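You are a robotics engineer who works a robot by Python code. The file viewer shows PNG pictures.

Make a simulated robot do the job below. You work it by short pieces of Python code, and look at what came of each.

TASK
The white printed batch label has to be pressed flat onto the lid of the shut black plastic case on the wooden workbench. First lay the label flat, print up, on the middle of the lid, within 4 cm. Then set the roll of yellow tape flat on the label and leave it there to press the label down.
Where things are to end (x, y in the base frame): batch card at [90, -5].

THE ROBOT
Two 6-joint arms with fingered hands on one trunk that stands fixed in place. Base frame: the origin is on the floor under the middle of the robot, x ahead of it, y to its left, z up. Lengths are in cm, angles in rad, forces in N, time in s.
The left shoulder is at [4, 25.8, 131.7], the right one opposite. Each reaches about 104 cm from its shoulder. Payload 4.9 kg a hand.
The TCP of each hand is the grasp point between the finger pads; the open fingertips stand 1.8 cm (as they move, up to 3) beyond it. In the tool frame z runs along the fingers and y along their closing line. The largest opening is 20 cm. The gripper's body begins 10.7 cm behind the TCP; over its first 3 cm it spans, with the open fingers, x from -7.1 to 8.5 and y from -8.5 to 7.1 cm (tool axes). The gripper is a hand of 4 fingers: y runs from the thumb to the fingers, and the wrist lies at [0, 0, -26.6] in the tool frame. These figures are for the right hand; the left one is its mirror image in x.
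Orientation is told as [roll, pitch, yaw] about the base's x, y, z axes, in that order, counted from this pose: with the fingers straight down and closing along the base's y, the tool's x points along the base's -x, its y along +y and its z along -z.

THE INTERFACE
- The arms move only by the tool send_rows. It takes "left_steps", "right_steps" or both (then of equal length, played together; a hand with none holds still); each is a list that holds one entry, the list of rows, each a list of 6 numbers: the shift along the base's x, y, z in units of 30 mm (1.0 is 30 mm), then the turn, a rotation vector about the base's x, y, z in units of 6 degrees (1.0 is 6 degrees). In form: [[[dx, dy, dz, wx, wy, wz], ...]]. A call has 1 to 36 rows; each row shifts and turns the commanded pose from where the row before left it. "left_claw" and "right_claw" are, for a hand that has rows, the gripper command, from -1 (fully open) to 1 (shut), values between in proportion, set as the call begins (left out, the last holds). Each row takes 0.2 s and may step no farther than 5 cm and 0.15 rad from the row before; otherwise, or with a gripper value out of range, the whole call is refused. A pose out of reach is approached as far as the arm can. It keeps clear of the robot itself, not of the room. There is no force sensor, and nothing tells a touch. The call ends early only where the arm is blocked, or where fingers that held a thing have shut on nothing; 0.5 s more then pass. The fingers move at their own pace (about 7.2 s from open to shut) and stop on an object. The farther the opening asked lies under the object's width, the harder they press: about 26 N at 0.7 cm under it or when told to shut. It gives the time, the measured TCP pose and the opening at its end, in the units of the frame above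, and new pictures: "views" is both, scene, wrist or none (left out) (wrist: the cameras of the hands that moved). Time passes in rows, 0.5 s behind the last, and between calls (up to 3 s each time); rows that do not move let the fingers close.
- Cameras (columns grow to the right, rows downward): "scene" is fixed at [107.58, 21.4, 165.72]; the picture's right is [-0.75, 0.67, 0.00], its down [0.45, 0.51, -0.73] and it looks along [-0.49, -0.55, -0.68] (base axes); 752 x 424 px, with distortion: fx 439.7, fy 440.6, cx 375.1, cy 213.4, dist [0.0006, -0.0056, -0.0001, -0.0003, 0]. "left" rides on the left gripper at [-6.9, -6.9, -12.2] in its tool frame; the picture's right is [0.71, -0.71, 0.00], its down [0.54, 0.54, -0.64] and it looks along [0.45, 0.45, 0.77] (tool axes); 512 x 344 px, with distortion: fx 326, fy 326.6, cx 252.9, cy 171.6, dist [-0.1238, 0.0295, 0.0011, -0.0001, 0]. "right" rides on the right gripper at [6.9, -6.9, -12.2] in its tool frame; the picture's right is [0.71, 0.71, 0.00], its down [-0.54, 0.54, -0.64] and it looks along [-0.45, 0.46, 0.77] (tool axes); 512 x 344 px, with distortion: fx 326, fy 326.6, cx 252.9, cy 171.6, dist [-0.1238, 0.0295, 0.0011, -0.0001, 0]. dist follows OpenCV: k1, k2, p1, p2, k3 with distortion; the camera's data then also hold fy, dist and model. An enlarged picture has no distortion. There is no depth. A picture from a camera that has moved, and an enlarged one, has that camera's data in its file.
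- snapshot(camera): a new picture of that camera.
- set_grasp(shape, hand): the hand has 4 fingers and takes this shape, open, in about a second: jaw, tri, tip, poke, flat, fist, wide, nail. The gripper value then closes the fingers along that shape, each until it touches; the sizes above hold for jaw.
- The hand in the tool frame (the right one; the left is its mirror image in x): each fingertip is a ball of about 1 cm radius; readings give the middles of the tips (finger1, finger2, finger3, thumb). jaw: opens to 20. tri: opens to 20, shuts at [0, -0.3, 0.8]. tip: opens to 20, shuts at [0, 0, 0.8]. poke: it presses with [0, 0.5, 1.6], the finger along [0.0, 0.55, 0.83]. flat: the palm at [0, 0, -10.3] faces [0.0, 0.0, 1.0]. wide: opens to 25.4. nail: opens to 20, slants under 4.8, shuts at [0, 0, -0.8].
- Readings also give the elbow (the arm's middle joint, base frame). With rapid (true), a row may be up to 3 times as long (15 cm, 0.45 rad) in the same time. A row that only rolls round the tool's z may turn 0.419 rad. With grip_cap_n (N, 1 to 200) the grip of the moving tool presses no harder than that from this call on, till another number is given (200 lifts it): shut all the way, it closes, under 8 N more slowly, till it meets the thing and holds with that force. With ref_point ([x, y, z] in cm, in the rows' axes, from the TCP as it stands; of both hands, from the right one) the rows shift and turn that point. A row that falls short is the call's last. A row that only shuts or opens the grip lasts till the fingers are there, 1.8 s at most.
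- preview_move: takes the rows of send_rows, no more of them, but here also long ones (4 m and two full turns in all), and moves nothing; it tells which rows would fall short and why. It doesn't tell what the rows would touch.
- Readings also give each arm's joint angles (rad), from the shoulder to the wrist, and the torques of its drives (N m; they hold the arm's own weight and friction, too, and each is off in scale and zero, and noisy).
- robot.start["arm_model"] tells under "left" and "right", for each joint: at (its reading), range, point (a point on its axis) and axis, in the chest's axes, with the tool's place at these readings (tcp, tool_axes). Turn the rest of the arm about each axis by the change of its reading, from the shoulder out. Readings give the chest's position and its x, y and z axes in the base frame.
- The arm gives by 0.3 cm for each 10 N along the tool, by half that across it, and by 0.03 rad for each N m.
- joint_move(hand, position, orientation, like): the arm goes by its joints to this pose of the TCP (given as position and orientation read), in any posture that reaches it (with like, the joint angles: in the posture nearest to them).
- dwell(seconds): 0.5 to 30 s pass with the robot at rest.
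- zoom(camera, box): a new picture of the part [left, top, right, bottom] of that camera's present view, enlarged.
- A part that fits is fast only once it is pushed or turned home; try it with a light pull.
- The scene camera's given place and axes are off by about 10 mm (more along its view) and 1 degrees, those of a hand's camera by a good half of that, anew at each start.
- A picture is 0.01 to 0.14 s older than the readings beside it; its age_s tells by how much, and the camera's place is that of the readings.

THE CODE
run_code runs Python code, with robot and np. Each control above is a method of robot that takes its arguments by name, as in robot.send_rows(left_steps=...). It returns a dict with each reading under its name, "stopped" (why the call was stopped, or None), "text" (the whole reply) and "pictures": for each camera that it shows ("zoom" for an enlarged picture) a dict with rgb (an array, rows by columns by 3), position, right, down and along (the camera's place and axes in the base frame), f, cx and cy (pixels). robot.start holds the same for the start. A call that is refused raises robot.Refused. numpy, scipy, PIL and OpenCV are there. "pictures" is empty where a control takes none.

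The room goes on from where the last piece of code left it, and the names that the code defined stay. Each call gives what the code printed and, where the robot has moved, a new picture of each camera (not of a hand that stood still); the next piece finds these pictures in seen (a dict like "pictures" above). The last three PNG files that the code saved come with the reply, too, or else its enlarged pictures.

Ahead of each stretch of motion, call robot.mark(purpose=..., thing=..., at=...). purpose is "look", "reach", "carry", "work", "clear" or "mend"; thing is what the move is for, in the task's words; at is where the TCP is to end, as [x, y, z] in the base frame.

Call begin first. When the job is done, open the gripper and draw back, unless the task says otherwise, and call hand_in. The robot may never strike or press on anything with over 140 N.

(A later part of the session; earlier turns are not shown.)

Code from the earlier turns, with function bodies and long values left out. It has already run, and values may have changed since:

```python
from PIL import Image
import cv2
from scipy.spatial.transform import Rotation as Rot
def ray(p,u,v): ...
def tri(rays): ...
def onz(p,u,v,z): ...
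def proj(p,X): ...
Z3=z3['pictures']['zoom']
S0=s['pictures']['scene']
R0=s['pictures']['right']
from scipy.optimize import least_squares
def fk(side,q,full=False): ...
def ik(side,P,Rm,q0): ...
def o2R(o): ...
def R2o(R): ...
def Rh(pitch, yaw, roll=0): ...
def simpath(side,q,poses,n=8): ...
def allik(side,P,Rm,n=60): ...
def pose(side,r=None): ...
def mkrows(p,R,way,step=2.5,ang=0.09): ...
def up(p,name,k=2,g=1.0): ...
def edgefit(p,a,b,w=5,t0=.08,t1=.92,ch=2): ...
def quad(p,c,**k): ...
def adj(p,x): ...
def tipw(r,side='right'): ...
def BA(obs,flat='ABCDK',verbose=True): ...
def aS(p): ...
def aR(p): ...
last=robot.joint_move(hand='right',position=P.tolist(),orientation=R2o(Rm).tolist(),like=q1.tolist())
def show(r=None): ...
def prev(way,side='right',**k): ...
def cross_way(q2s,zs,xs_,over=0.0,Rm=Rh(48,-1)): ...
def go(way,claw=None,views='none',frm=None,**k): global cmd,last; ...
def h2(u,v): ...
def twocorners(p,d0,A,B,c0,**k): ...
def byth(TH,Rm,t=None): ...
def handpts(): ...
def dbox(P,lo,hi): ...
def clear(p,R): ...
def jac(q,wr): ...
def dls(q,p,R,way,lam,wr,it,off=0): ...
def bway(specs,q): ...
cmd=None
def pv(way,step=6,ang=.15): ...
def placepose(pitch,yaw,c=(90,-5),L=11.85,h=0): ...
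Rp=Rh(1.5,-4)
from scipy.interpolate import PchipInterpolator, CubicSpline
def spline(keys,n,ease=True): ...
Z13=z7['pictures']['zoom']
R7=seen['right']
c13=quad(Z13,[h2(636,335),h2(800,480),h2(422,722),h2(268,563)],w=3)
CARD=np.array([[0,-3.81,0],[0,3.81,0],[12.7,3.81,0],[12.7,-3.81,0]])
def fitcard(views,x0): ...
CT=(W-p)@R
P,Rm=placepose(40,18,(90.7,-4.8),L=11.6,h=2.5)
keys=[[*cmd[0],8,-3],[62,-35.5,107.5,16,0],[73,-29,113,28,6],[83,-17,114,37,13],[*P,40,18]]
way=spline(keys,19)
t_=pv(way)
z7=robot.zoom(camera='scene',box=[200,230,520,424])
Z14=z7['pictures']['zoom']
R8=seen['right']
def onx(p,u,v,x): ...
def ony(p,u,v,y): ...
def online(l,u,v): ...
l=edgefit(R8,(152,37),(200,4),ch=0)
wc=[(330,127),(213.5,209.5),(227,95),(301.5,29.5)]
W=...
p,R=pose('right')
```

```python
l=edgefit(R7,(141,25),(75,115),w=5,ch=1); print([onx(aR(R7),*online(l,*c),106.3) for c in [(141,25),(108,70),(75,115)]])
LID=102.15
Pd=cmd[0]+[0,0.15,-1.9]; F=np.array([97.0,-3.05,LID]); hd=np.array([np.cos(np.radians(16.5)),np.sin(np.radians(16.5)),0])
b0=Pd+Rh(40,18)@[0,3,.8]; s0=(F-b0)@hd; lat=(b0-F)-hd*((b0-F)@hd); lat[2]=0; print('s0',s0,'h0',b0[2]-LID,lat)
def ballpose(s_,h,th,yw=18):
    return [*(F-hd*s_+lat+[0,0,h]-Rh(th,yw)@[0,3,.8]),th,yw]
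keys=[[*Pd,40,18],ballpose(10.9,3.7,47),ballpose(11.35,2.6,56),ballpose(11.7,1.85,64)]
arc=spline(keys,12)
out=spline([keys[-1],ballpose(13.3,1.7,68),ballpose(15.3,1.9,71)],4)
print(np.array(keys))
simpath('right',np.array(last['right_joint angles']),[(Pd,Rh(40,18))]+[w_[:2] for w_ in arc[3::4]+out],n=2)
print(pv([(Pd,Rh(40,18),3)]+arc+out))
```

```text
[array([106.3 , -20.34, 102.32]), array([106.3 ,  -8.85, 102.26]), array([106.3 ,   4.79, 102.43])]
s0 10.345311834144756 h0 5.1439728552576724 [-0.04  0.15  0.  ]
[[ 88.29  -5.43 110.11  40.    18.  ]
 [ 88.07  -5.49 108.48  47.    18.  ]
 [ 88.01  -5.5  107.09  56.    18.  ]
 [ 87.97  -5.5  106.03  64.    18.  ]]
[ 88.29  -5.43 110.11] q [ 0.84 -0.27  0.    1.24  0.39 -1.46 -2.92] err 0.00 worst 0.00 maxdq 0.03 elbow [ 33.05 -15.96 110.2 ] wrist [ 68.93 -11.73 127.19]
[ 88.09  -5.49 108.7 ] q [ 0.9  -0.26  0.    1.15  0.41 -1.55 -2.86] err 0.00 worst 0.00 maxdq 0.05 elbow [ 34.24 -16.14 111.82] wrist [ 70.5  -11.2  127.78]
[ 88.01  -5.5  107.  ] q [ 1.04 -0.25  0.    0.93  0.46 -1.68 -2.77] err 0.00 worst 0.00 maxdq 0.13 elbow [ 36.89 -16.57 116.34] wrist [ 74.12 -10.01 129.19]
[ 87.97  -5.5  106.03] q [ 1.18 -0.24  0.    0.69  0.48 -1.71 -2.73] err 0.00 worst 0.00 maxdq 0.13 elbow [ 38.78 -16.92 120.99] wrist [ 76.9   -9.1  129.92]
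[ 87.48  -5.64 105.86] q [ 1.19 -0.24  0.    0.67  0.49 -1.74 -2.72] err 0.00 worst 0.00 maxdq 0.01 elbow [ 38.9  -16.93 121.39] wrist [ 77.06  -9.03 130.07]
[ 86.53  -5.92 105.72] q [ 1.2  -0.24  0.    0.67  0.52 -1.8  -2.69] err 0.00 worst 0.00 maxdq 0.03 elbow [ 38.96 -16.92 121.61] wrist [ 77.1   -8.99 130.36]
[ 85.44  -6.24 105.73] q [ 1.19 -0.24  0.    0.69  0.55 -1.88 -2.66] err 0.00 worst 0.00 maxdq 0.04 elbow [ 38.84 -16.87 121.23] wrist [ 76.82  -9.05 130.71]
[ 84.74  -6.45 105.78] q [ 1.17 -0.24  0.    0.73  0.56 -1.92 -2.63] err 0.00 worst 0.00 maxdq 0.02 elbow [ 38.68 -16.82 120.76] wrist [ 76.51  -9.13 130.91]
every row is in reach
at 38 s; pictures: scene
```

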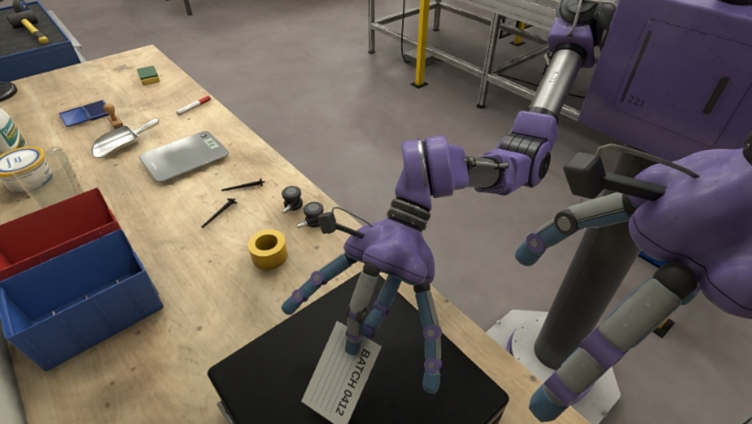

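```python
LID=102.25; F[2]=LID
keys=[[*Pd,40,18],ballpose(10.9,3.7,47),ballpose(11.35,2.6,56),ballpose(11.7,1.85,64)]
arc=spline(keys,12)
robot.mark(purpose='carry',thing='batch label',at=[round(float(x),1) for x in keys[-1][:3]])
go([(Pd+[0,0,.5],Rh(40,18),2),(Pd,Rh(40,18),2)],views='wrist')
Image.fromarray(last['pictures']['right']['rgb']).save('a.png')
go([(Pd,Rh(40,18),5)]+arc,claw=0.6)
z7=robot.zoom(camera='scene',box=[200,230,520,424]); Z15=z7['pictures']['zoom']; up(Z15,'b',2,.7)
```

```text
rows 4 cmd [ 88.29  -5.43 110.11] err [ 0.03  0.   -0.08] [-0.53  1.25  0.46]
{"right joints allow a turn about the tool's z of": [5.934, 0.0]}
t 39.2 stopped None
right_position [88.32, -5.43, 110.03]
right_orientation [-0.849, 0.002, 1.893]
right_finger_gap 0.05
right_shape tip
right_fingertips [[12.07, 0.02, 0.53], [-0.01, 0.86, 0.74], [-11.71, -0.1, 0.57], [0.05, -0.86, 0.63]]
right_joint angles [0.86, -0.262, 0.0, 1.218, 0.408, -1.489, -2.909]
right_joint torques [31.36, -6.0, -0.1, 14.22, 0.24, 1.33, -0.02]
right_elbow [33.52, -16.01, 110.66]
right joints allow a turn about the tool's z of [5.934, 0.0]
tips [ 92.51 -16.76 109.69] [ 88.31  -5.43 108.9 ] [ 85.08   5.83 109.71] [ 89.32  -5.15 110.26]
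rows 17 cmd [ 87.97  -5.5  106.13] err [ 0.1   0.04 -0.11] [-0.28  1.4   0.35]
{"right joints allow a turn about the tool's z of": [5.76, -0.175]}
t 43.9 stopped None
right_position [88.07, -5.46, 106.02]
right_orientation [-0.429, -0.003, 1.891]
right_finger_gap 4.1
right_shape tip
right_fingertips [[14.64, -0.04, -1.23], [0.08, 2.83, 0.77], [-14.26, -0.01, -1.17], [-0.02, -3.0, 0.8]]
right_joint angles [1.227, -0.236, 0.0, 0.611, 0.492, -1.705, -2.738]
right_joint torques [34.22, -2.6, -0.24, 14.72, 0.16, 0.63, 0.02]
right_elbow [39.37, -16.89, 122.61]
right joints allow a turn about the tool's z of [5.76, -0.175]
tips [ 92.23 -19.51 107.11] [ 85.95  -6.24 104.14] [ 83.13   7.92 107.13] [ 90.97  -4.48 106.54]
at 44 s; pictures: scene, right, a.png, b.png
```

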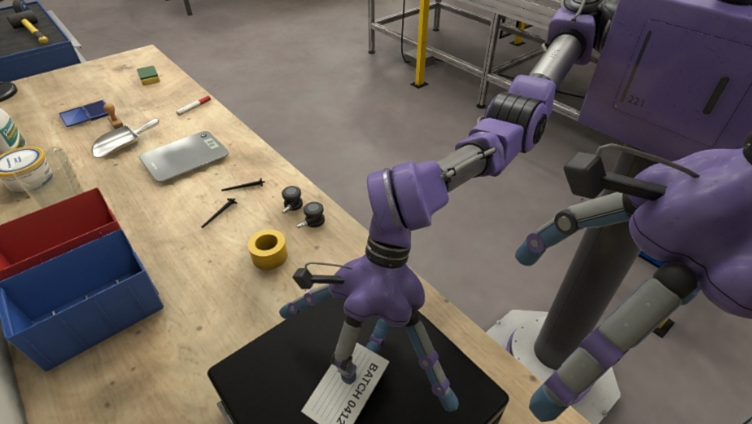

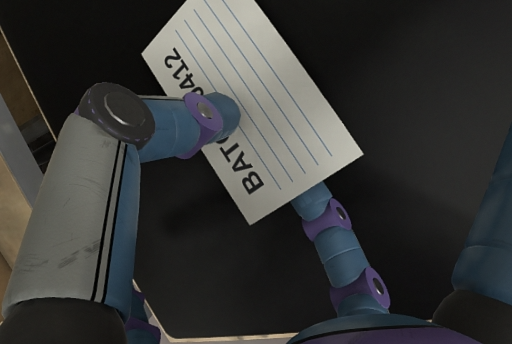

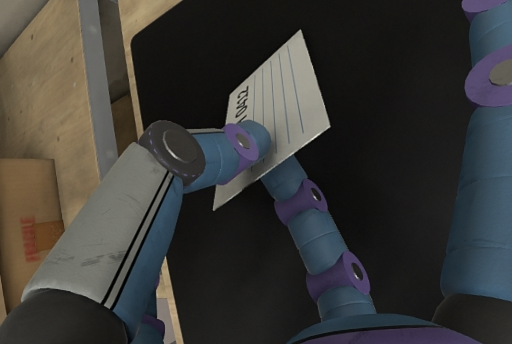

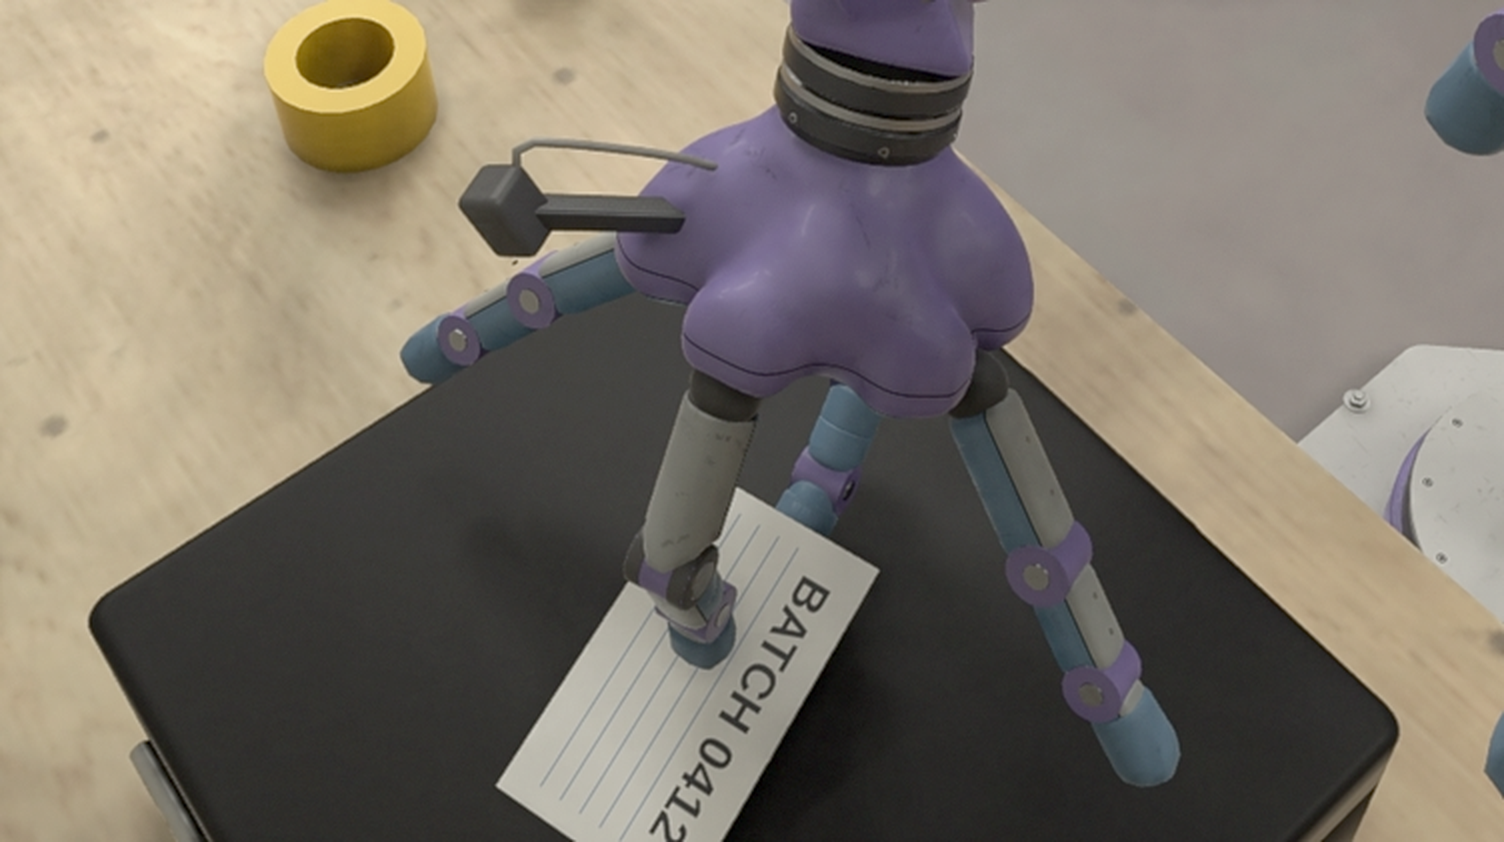

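```python
R9=seen['right']; st9=last
W=fitcard([(aS(Z15),i,h2(*c)) for i,c in [(1,(880,570)),(3,(496,787))]]+[(aR(R9),i,c) for i,c in [(0,(363.5,154)),(1,(250,225)),(2,(141,53))]],[85,-6,105,0,.25,.3]); print(W,W.mean(0))
out=spline([keys[-1],ballpose(13.3,1.6,68),ballpose(15.3,1.8,71)],4)
robot.mark(purpose='clear',thing='batch label',at=[round(float(x),1) for x in out[-1][0]])
go(out)
z7=robot.zoom(camera='scene',box=[200,230,520,424]); Z16=z7['pictures']['zoom']; up(Z16,'b',2,.7)
```

```text
res 0.17 rpy [ 2.96 11.91 16.37]
[[ 86.57 -10.13 104.42]
 [ 84.51  -2.8  104.8 ]
 [ 96.43   0.7  102.18]
 [ 98.5   -6.63 101.79]] [ 91.5   -4.72 103.3 ]
rows 4 cmd [ 84.74  -6.45 105.78] err [ 0.19  0.1  -0.17] [-0.04  1.41  0.24]
{"right joints allow a turn about the tool's z of": [5.585, -0.349]}
t 45.1 stopped None
right_position [84.93, -6.35, 105.61]
right_orientation [-0.308, -0.007, 1.889]
right_finger_gap 4.1
right_shape tip
right_fingertips [[14.64, -0.04, -1.23], [0.08, 2.83, 0.77], [-14.26, -0.01, -1.17], [-0.02, -3.0, 0.8]]
right_joint angles [1.213, -0.239, 0.0, 0.658, 0.572, -1.916, -2.637]
right_joint torques [35.36, -1.71, -0.07, 14.57, 0.16, 0.55, -0.08]
right_elbow [39.19, -17.07, 122.1]
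right joints allow a turn about the tool's z of [5.585, -0.349]
tips [ 89.19 -20.37 106.69] [ 82.61  -7.19 104.02] [ 80.14   7.08 106.83] [ 87.87  -5.36 105.76]
at 45 s; pictures: scene, right, b.png
```

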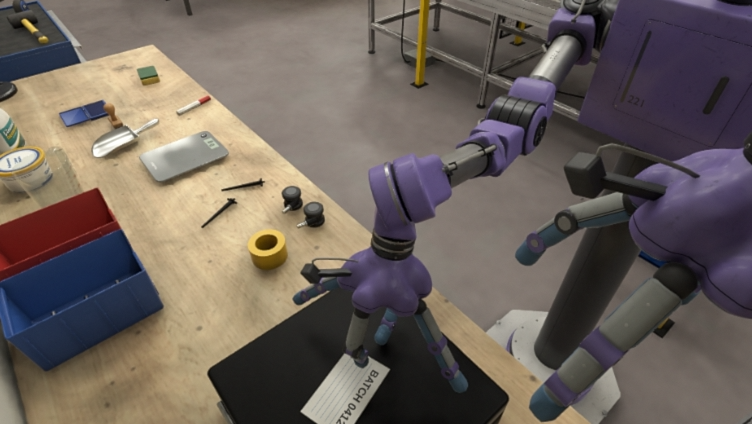

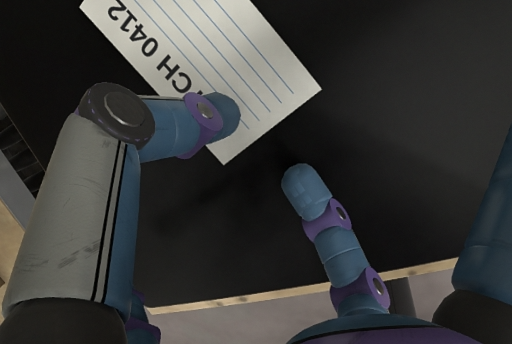

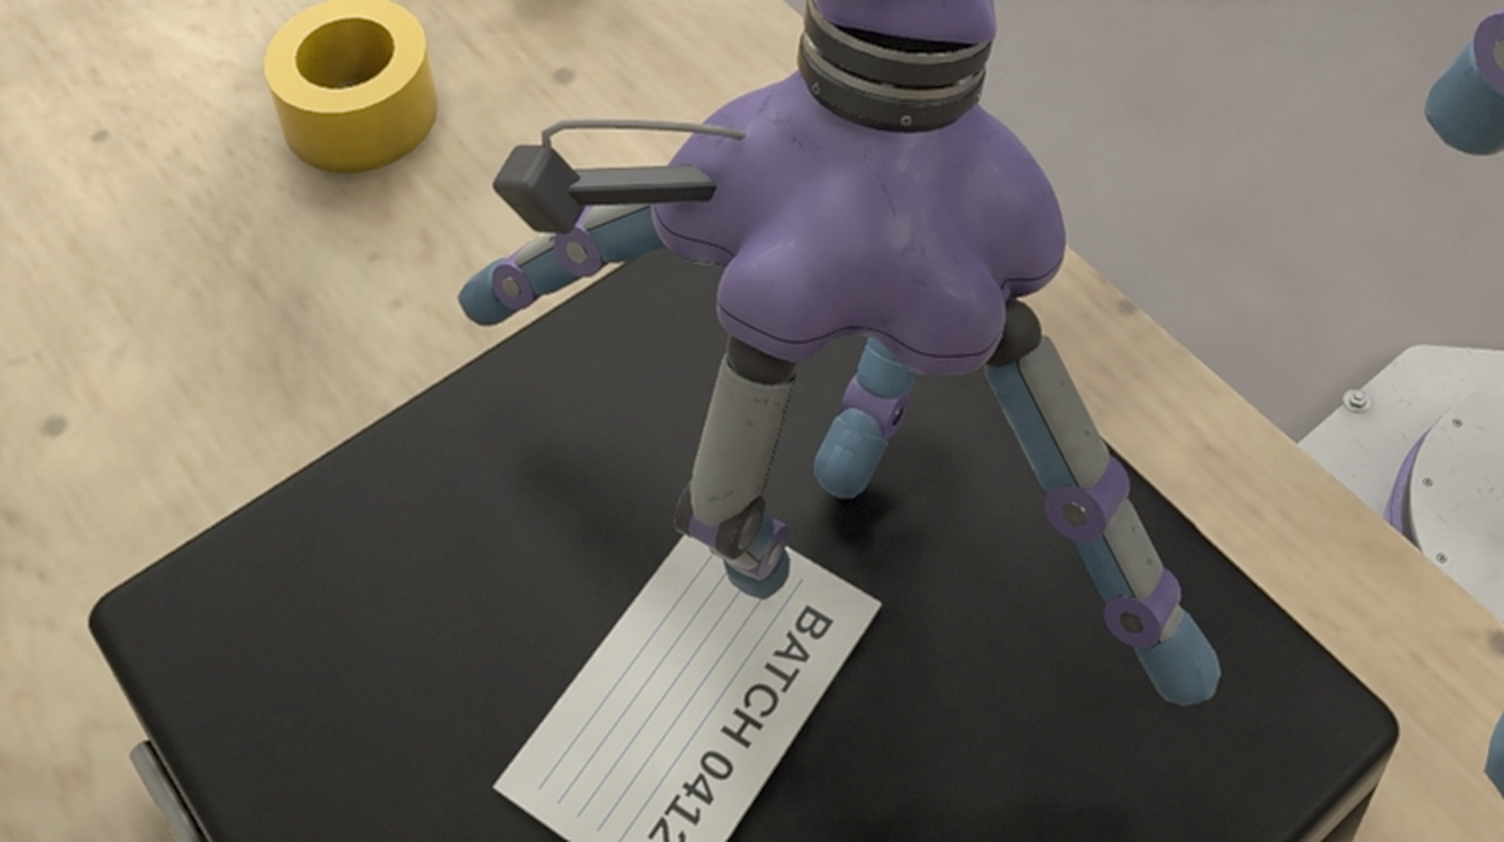

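```python
R10=seen['right']; st10=last
W=fitcard([(aS(Z16),i,h2(*c)) for i,c in [(1,(883,603)),(3,(493,788))]]+[(aR(R10),i,c) for i,c in [(0,(322,88)),(1,(224,165.5)),(2,(79,6))]],[85,-6,102,0,0,.3]); print(W,W.mean(0))
print([onz(aS(Z16),*h2(*c),102.25) for c in [(883,603),(493,788)]])
LAB=W.mean(0)
zt_=robot.zoom(camera='scene',box=[232,213,303,284]); ZT=zt_['pictures']['zoom']; up(ZT,'a')
print('tape top',tri([ray(aS(Z3),304,258),ray(aR(R0),393/2-.25,414/2-.25)]))
im=Image.fromarray(R0['rgb']).crop((165,165,235,235)).resize((840,840),Image.LANCZOS); im.save('c.png')
```

```text
res 0.16 rpy [ 2.28  0.17 16.17]
[[ 86.46 -10.04 102.04]
 [ 84.34  -2.72 102.34]
 [ 96.53   0.81 102.3 ]
 [ 98.65  -6.5  102.  ]] [ 91.5   -4.61 102.17]
[array([ 84.33,  -2.69, 102.25]), array([ 98.84,  -6.43, 102.25])]
tape top (array([ 82.12, -47.08,  94.37]), [0.03, 0.03])
at 45 s; pictures: a.png, c.png
```

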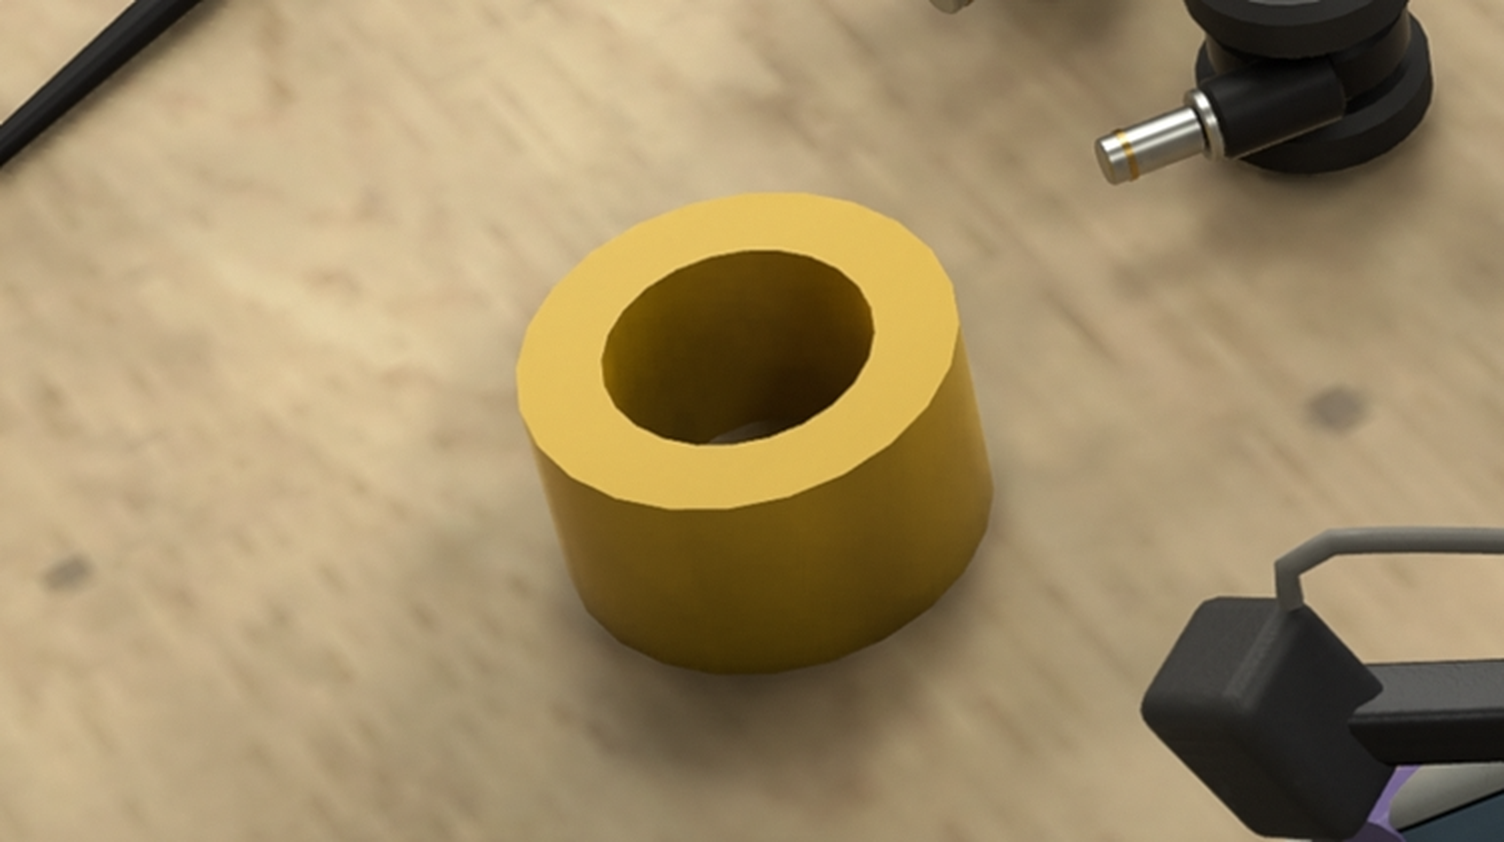

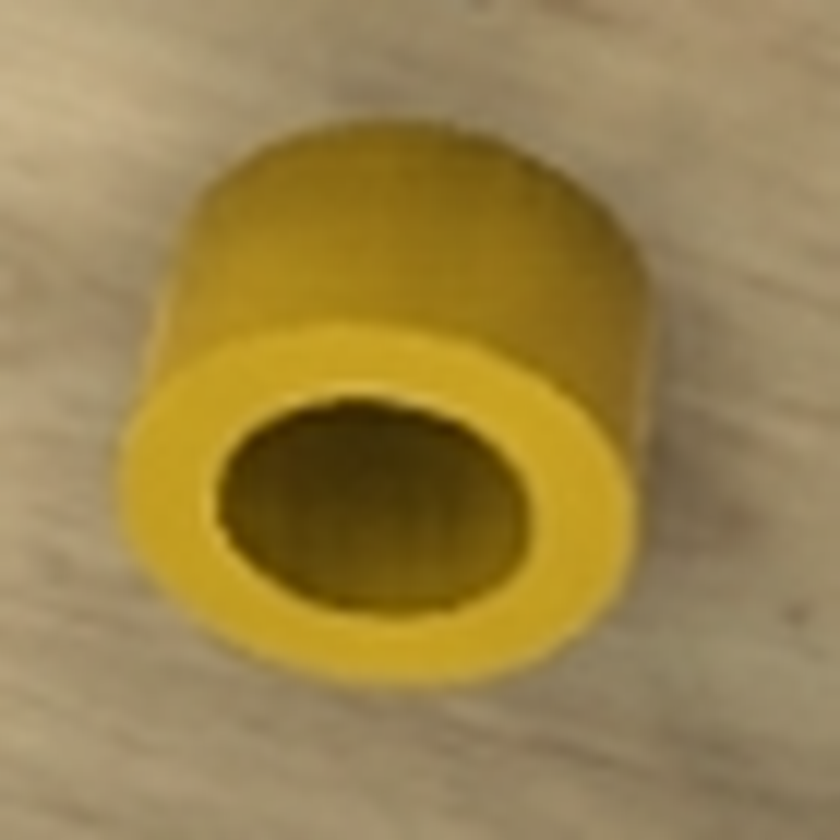

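```python
top=[(516,373),(527,338),(614,239),(708,199),(805,192),(893,217),(947,270),(959,330),(928,405),(845,468),(791,495),(670,509),(614,497),(540,443)]
bot=[(586,612),(618,642),(665,663),(725,674),(785,671),(843,657),(895,632),(940,600),(972,562),(989,522)]
inn=[(602,360),(650,286),(765,250),(850,277),(874,333),(828,405),(715,444),(632,420)]
def f(x):
    return [np.linalg.norm(onz(aS(ZT),*h2(*c),z)[:2]-x[:2])-r_ for cs,z,r_ in [(top,x[2],x[3]),(bot,90.0,x[3]),(inn,x[2],x[4])] for c in cs]
r=least_squares(f,[82,-47,94.5,4,2.5]); print(r.x,abs(r.fun).max()); TP=r.x
print('caster pin',onz(aS(ZT),*h2(1105,160),92.4),'spike',onz(aS(Z3),57,200,90.3),onz(aS(Z3),172,100,90.5))
qn=np.array(last['right_joint angles'])
for pitch in (64,62,60,58,55,50):
  for roll in (45,):
    o=[]
    for C,yw in [([TP[0],TP[1],92.9],-15),([91.5,-4.6,105.2],13.6),([90.8,-4.8,105.2],13.6)]:
        Rm=Rh(pitch,yw,roll); P=np.array(C)-.8*Rm[:,2]; q,e=ik('right',P,Rm,qn); o+=[q,round(e,2)]
    print(pitch,roll,*o)
```

```text
[ 82.19 -46.79  94.81   4.19   2.56] 0.095040109105339
caster pin [ 72.93 -48.67  92.4 ] spike [ 90.19 -66.16  90.3 ] [ 79.88 -70.02  90.5 ]
64 45 [ 0.81  0.3   0.    1.03  0.68 -1.68 -1.75] 0.0 [ 1.45 -0.24  0.    0.17  0.36 -1.37 -1.97] 0.53 [ 1.42 -0.24  0.    0.24  0.38 -1.43 -1.95] 0.0
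62 45 [ 0.78  0.3   0.    1.07  0.67 -1.65 -1.75] 0.0 [ 1.38 -0.24  0.    0.3   0.36 -1.42 -1.96] 0.0 [ 1.29 -0.24  0.    0.47  0.38 -1.52 -1.93] 0.0
60 45 [ 0.75  0.31  0.    1.11  0.65 -1.62 -1.75] 0.0 [ 1.27 -0.25  0.    0.49  0.36 -1.48 -1.95] 0.0 [ 1.22 -0.25  0.    0.59  0.38 -1.54 -1.93] 0.0
58 45 [ 0.71  0.31  0.    1.15  0.64 -1.58 -1.76] 0.0 [ 1.21 -0.25  0.    0.6   0.36 -1.49 -1.95] 0.0 [ 1.16 -0.25  0.    0.68  0.37 -1.54 -1.94] 0.0
55 45 [ 0.67  0.31  0.    1.2   0.62 -1.53 -1.77] 0.0 [ 1.13 -0.26  0.    0.72  0.34 -1.49 -1.96] 0.0 [ 1.09 -0.26  0.    0.79  0.35 -1.53 -1.96] 0.0
50 45 [ 0.6   0.32  0.    1.28  0.57 -1.42 -1.78] 0.0 [ 1.03 -0.26  0.    0.87  0.31 -1.44 -2.  ] 0.0 [ 1.   -0.27  0.    0.93  0.32 -1.47 -2.  ] 0.0
at 45 s; pictures: none, as the robot has not moved
```

```python
PT=63.0
Rt=Rh(PT,-15,45); Ct=np.array([82.18,-46.85,93.2]); Pt=Ct-.8*Rt[:,2]
Pa=Pt+[-1.5,0.4,10]
keys=[[*cmd[0],71,18,0],[84.2,-9.5,111,69,15,5],[83,-22,113.5,66,4,20],[81.2,-38,110.5,64,-9,37],[*Pa,PT,-15,45]]
way=spline(keys,20)
for i,w_ in enumerate(way):
    rho=min(11,3+1.4*.2*(i+1)); T=w_[0]+np.array([[14.7,0,-1.1],[0,rho,.8],[-14.7,0,-1.1],[0,-rho,.8]])@w_[1].T
    print(w_[0],round(dbox(T,[72.5,-22,90],[107,13,102.25])-1.1,1),end=' | ')
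t_=pv(way+[(Pt,Rt)]); print(t_); assert 'every' in t_
robot.mark(purpose='reach',thing='roll of yellow tape',at=[round(float(x),1) for x in Pt])
go(way,claw=-0.6)
last=robot.set_grasp(shape='jaw',hand='right'); show()
z7=robot.zoom(camera='scene',box=[180,130,380,290]); Z17=z7['pictures']['zoom']; up(Z17,'b',2)
```

```text
[ 84.65  -6.84 106.83] 1.6 | [ 84.52  -7.49 108.33] 3.0 | [ 84.36  -8.42 109.97] 4.5 | [ 84.17  -9.71 111.11] 5.5 | [ 83.96 -11.51 111.84] 6.1 | [ 83.73 -13.85 112.51] 6.7 | [ 83.49 -16.62 113.06] 7.1 | [ 83.23 -19.62 113.41] 7.3 | [ 82.94 -22.58 113.49] 7.3 | [ 82.62 -25.56 113.31] 7.1 | [ 82.27 -28.6  112.9 ] 7.4 | [ 81.93 -31.59 112.3 ] 8.1 | [ 81.6  -34.43 111.59] 9.3 | [ 81.31 -37.03 110.82] 10.6 | [ 81.06 -39.35 109.92] 11.8 | [ 80.84 -41.38 108.62] 12.9 | [ 80.66 -43.11 107.17] 14.0 | [ 80.51 -44.54 105.8 ] 14.9 | [ 80.4  -45.62 104.68] 15.7 | [ 80.33 -46.36 103.91] 16.1 | every row is in reach
rows 20 cmd [ 80.33 -46.36 103.91] err [-0.03 -0.13 -0.18] [1.01 0.32 1.03]
{"right joints allow a turn about the tool's z of": [4.538, -1.396]}
t 49.5 stopped None
right_position [80.3, -46.49, 103.73]
right_orientation [-0.327, -0.332, 0.593]
right_finger_gap 15.79
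right_shape tip
right_fingertips [[14.64, -0.04, -1.23], [-0.03, 8.9, 0.8], [-14.26, -0.01, -1.17], [-0.03, -9.02, 0.77]]
right_joint angles [0.862, 0.337, 0.0, 1.192, 0.86, -1.969, -1.611]
right_joint torques [29.93, 5.82, -0.13, 13.9, -0.15, 0.52, 0.09]
right_elbow [32.7, -38.0, 111.34]
right joints allow a turn about the tool's z of [4.538, -1.396]
tips [ 68.3  -54.14 100.07] [ 76.73 -39.04 100.32] [ 90.97 -38.85 109.43] [ 84.65 -54.16 105.79]
t 50.4 stopped None
right_position [80.29, -46.47, 103.74]
right_orientation [-0.328, -0.329, 0.594]
right_finger_gap 19.9
right_shape jaw
right_fingertips [[11.07, 0.0, 0.75], [0.03, 11.01, 0.75], [-11.17, 0.02, 0.85], [0.05, -10.95, 0.81]]
right_joint angles [0.862, 0.337, 0.0, 1.192, 0.86, -1.969, -1.611]
right_joint torques [30.41, 5.93, 0.25, 13.81, -0.04, 0.56, -0.04]
right_elbow [32.95, -38.0, 111.24]
tips [ 71.93 -52.41  99.49] [ 75.71 -37.28  99.7 ] [ 89.41 -40.62 106.58] [ 85.46 -55.8  106.34]
at 50 s; pictures: scene, right, b.png
```

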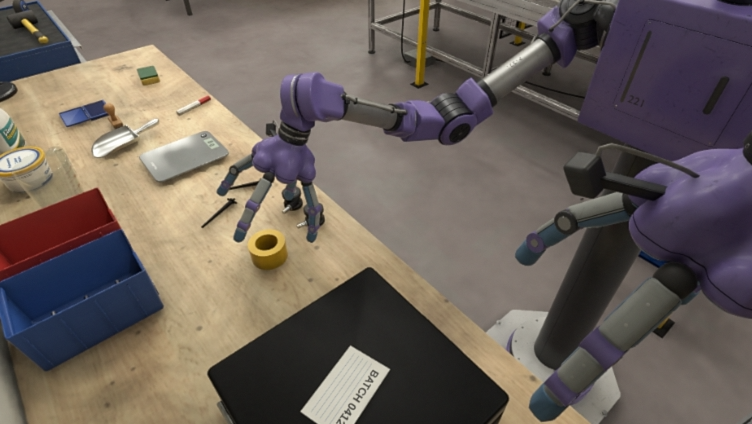

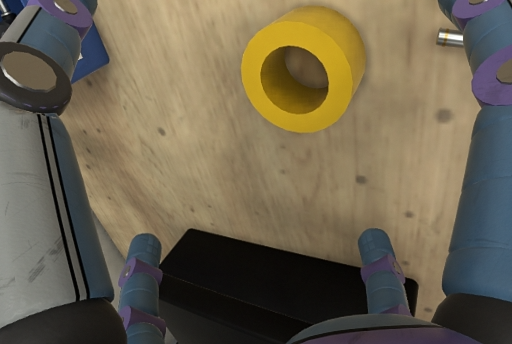

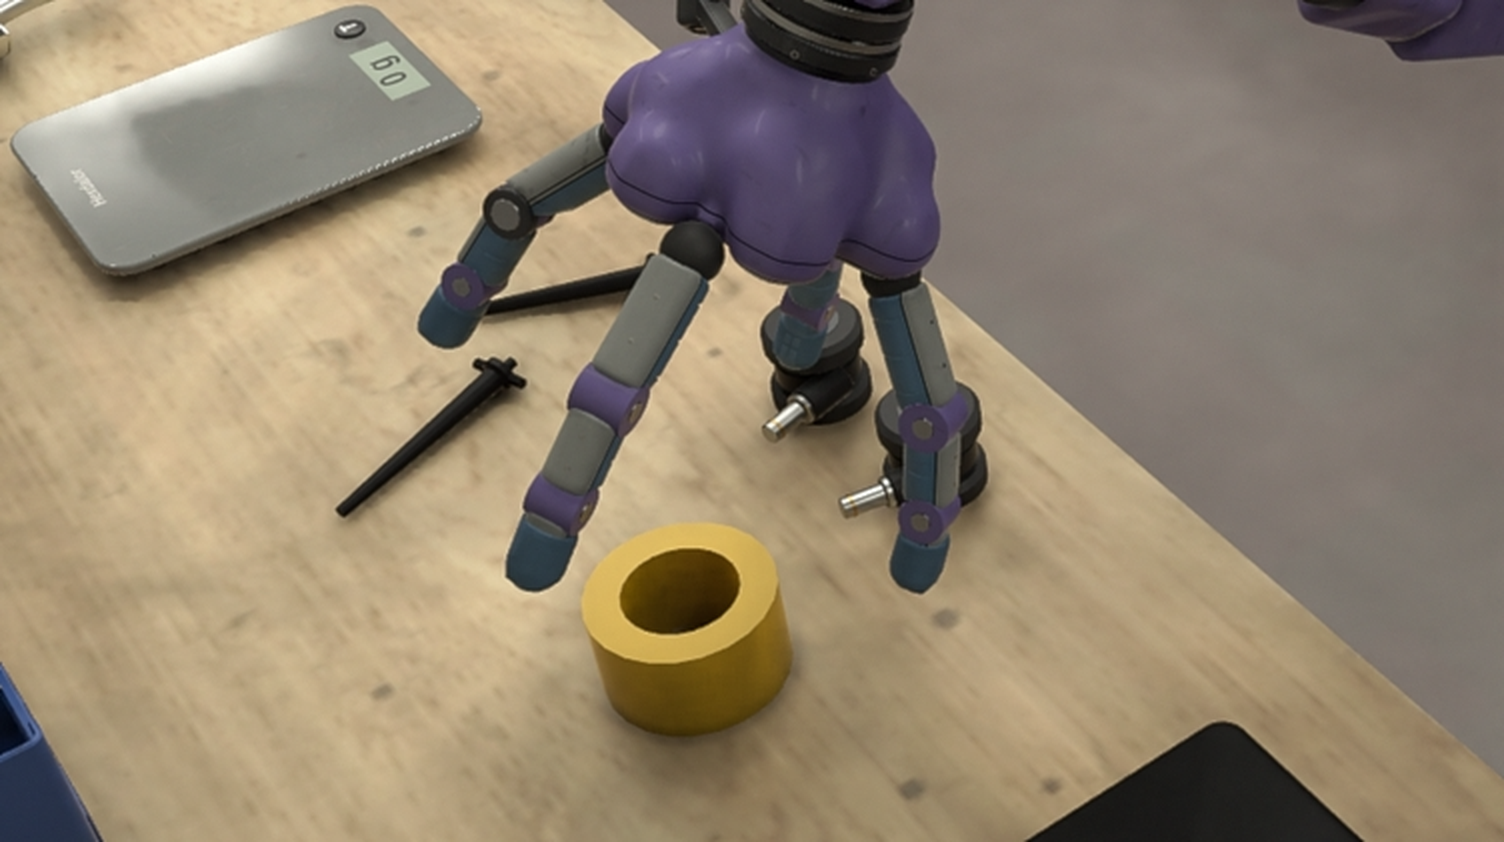

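```python
R11=seen['right']; st11=last
hsv=cv2.cvtColor(R11['rgb'],cv2.COLOR_RGB2HSV)
innr=[(260.5,78),(294,45.5),(329,82),(296,114.5)]
outr=[(241.5,72),(298,133),(255,110),(335,119)]
def f(x):
    a=[np.linalg.norm(onz(aR(R11),*c,x[2])[:2]-x[:2])-r_ for cs,r_ in [(innr,2.56),(outr,4.19)] for c in cs]
    return a+[(x[2]-94.85)*.5]
r=least_squares(f,[82,-47,94.8]); print(r.x,r.fun)
assert np.linalg.norm(r.x[:2]-TP[:2])<0.6
c=(r.x[:2]+TP[:2])/2
PT=64; Rt=Rh(PT,-15,45); Ct=np.array([c[0],c[1]+0.08,93.75]); Pt=Ct-.8*Rt[:,2]
way=spline([[*cmd[0],63,-15,45],[*(Pt+[-.25,.05,4.5]),PT,-15,45],[*Pt,PT,-15,45]],17)
print(pv(way))
robot.mark(purpose='reach',thing='roll of yellow tape',at=[round(float(x),1) for x in Pt])
go(way,claw=1-2*10.6/20)
z7=robot.zoom(camera='scene',box=[215,190,325,285]); Z18=z7['pictures']['zoom']; up(Z18,'b',2)
```

```text
[ 81.92 -47.    94.79] [-0.03  0.03  0.06  0.05 -0.1   0.04  0.08 -0.18 -0.03]
every row is in reach
rows 17 cmd [ 81.71 -46.72  94.47] err [ 0.3   0.2  -0.03] [0.76 0.24 1.01]
{"right joints allow a turn about the tool's z of": [4.712, -1.222]}
t 54.0 stopped None
right_position [82.01, -46.52, 94.44]
right_orientation [-0.318, -0.319, 0.59]
right_finger_gap 10.58
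right_shape jaw
right_fingertips [[6.29, 0.02, 0.85], [0.02, 6.23, 0.81], [-6.25, 0.07, 0.77], [-0.03, -6.32, 0.79]]
right_joint angles [0.826, 0.305, 0.0, 1.025, 0.71, -1.703, -1.756]
right_joint torques [29.47, 5.97, -0.43, 13.96, -0.08, 0.63, -0.02]
right_elbow [32.31, -36.98, 109.95]
right joints allow a turn about the tool's z of [4.712, -1.222]
tips [ 77.4  -49.91  91.69] [ 79.55 -41.35  91.85] [ 87.23 -43.23  95.68] [ 85.19 -51.91  95.61]
at 54 s; pictures: scene, right, b.png
```

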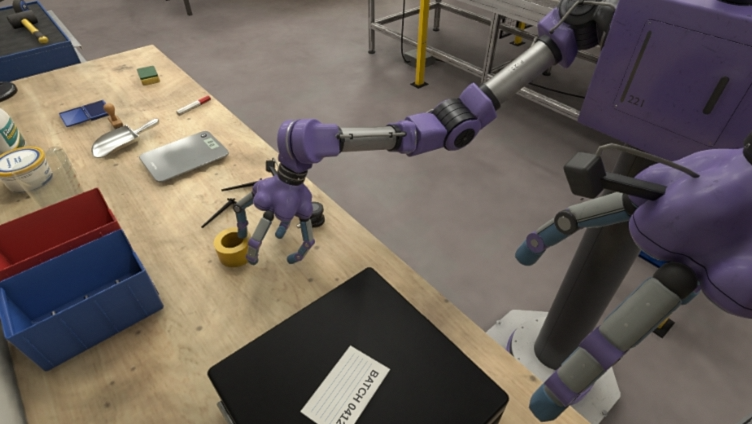

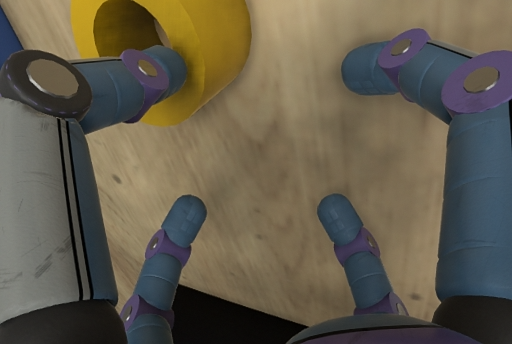

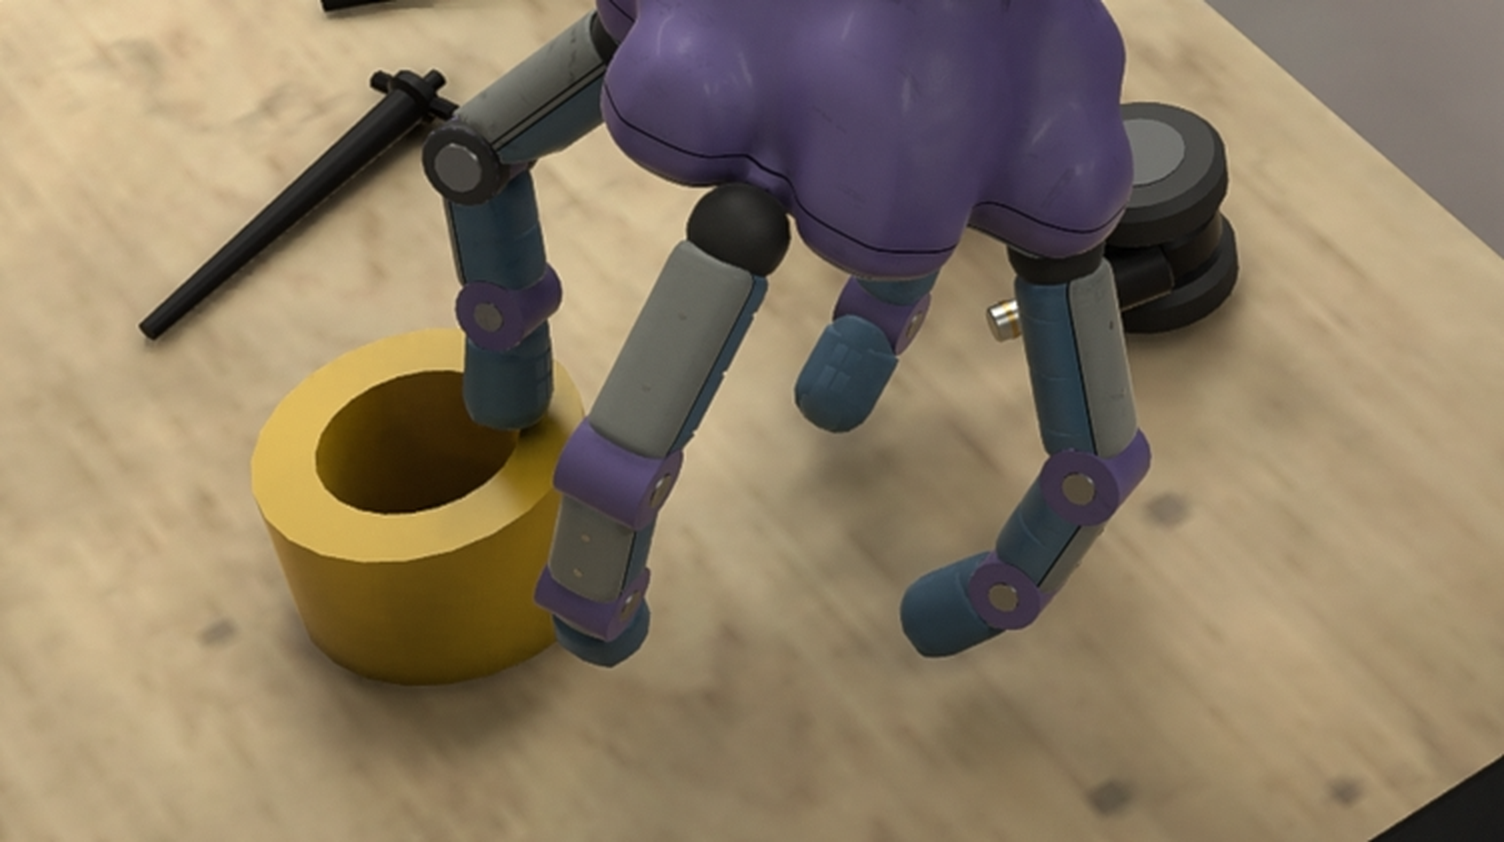

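```python
R12=seen['right']; st12=last; S12=seen['scene']
print(last['text'][-700:])
top=[(251,462),(260,427),(300,382),(380,337),(445,328),(560,367),(584,410),(255,497),(285,533),(332,557),(385,562),(445,555),(505,529),(550,492)]
bot=[(308,636),(345,666),(385,681),(440,685),(490,674),(535,655)]
inn=[(316,456),(345,408),(435,371),(460,372),(518,432),(495,475),(400,513),(335,495)]
def f(x):
    return [np.linalg.norm(onz(aS(Z18),*h2(*c),z)[:2]-x[:2])-r_ for cs,z,r_ in [(top,x[2],x[3]),(bot,90.0,x[3]),(inn,x[2],x[4])] for c in cs]
r=least_squares(f,[87,-53,94.5,4,2.5]); print(r.x,abs(r.fun).max()); TP2=r.x
d=np.abs(cv2.GaussianBlur(S12['rgb'],(3,3),0).astype(int)-cv2.GaussianBlur(S0['rgb'],(3,3),0).astype(int)).max(2)
Image.fromarray(np.clip(d*3,0,255).astype(np.uint8)).resize((1504,848)).save('a.png')
qn=np.array(last['right_joint angles'])
for pitch in (64,63,62,61,60):
    Rm=Rh(pitch,-18,45); P=np.array([TP2[0],TP2[1],93.1])-.8*Rm[:,2]; q,e=ik('right',P,Rm,qn); print(pitch,q,round(e,2),pv([(P+[0,0,5],Rm),(P,Rm)]))
print('bin corner',onz(aS(S0),163,308,90),onz(aS(S0),121,230,102),onz(aS(S0),98,188,102))
```

```text
38, 0.0, 0.501, 1.354, -2.8, 2.8]
left_joint torques: [37.02, -0.74, 0.7, 10.04, 0.31, 0.63, -0.09]
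left_elbow: [40.34, 24.47, 139.72]
right_position: [82.01, -46.52, 94.44]
right_orientation: [-0.318, -0.319, 0.59]
right_finger_gap: 10.58
right_shape: jaw
right_fingertips: [[6.29, 0.02, 0.85], [0.02, 6.23, 0.81], [-6.25, 0.07, 0.77], [-0.03, -6.32, 0.79]]
right_joint angles: [0.826, 0.305, 0.0, 1.025, 0.71, -1.703, -1.756]
right_joint torques: [29.47, 5.97, -0.43, 13.96, -0.08, 0.63, -0.02]
right_elbow: [32.31, -36.98, 109.95]
right joints allow a turn about the tool's z of: [4.712, -1.222]
chest position: [0.04, -0.03, 131.74]
chest axes: [[1.0, 0.0, 0.0], [0.0, 1.0, 0.0], [0.0, 0.0, 1.0]]
[ 87.69 -52.65  94.73   4.21   2.54] 0.10678912766545068
64 [ 1.21  0.31  0.    0.32  0.45 -1.28 -1.98] 0.0 every row is in reach
63 [ 1.15  0.31  0.    0.42  0.48 -1.31 -1.95] 0.0 every row is in reach
62 [ 1.11  0.31  0.    0.49  0.49 -1.33 -1.94] 0.0 every row is in reach
61 [ 1.07  0.32  0.    0.54  0.5  -1.33 -1.93] 0.0 every row is in reach
60 [ 1.04  0.32  0.    0.59  0.51 -1.34 -1.93] 0.0 every row is in reach
bin corner [106.87 -48.97  90.  ] [106.22 -63.38 102.  ] [105.67 -81.39 102.  ]
at 54 s; pictures: scene, a.png
```

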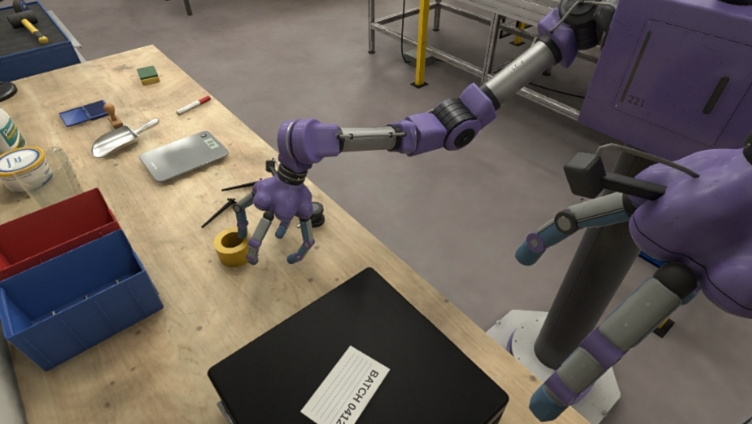

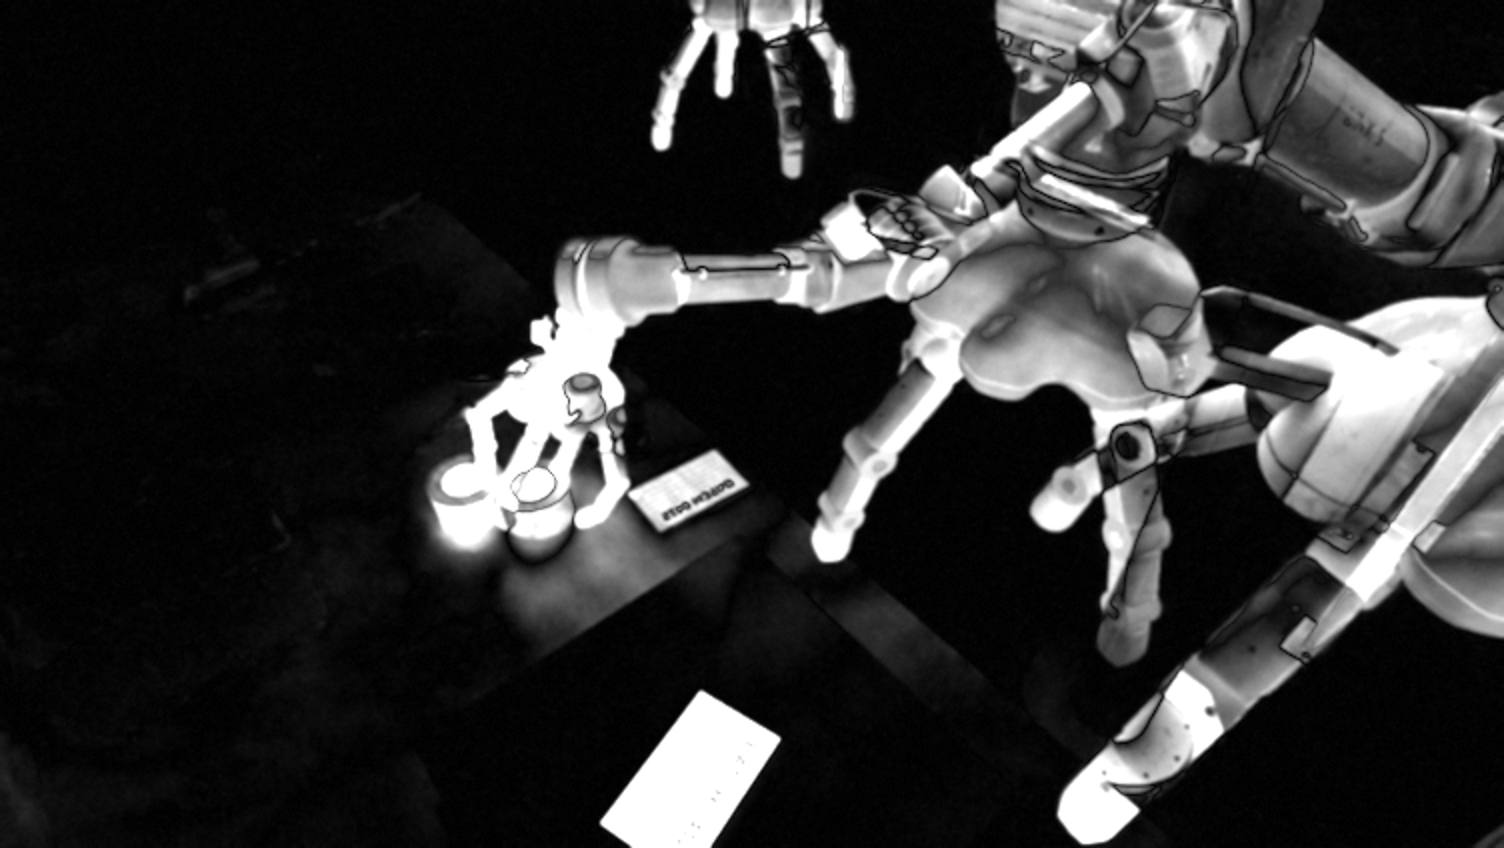

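```python
PT=62.5; YW=-18; Rt=Rh(PT,YW,45); c=TP2[:2]+[-0.1,-0.05]
Pt=np.array([c[0],c[1],93.6])-.8*Rt[:,2]; Pa=Pt+[-0.1,-0.1,5.2]
way=spline([[*cmd[0],64,-15,45],[*(cmd[0]+[0.1,-0.1,2.6]),64,-15.3,45],[*(cmd[0]+[1.6,-1.7,4.9]),63.5,-16,45],[*Pa,PT,YW,45]],11)
print(pv(way))
robot.mark(purpose='mend',thing='roll of yellow tape',at=[round(float(x),1) for x in Pt])
go(way,claw=1-2*11.4/20)
z7=robot.zoom(camera='scene',box=[175,185,295,285]); Z19=z7['pictures']['zoom']; up(Z19,'b',2)
print(np.mean(tipw(last),0))
```

```text
every row is in reach
rows 11 cmd [ 87.13 -52.68  99.51] err [ 0.04  0.   -0.02] [1.3  0.21 0.94]
{"right joints allow a turn about the tool's z of": [4.887, -1.047]}
t 56.4 stopped None
right_position [87.17, -52.68, 99.49]
right_orientation [-0.33, -0.341, 0.54]
right_finger_gap 11.41
right_shape jaw
right_fingertips [[6.68, 0.08, 0.78], [-0.04, 6.73, 0.72], [-6.72, -0.04, 0.77], [-0.01, -6.7, 0.82]]
right_joint angles [1.14, 0.333, 0.0, 0.572, 0.586, -1.499, -1.901]
right_joint torques [33.45, 4.45, -0.09, 14.6, 0.09, 0.58, 0.01]
right_elbow [37.48, -37.99, 119.8]
right joints allow a turn about the tool's z of [4.887, -1.047]
tips [ 82.08 -55.94  96.54] [ 84.87 -46.91  96.81] [ 92.95 -49.55 101.06] [ 90.17 -58.58 100.81]
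[ 87.52 -52.74  98.8 ]
at 56 s; pictures: scene, right, b.png
```

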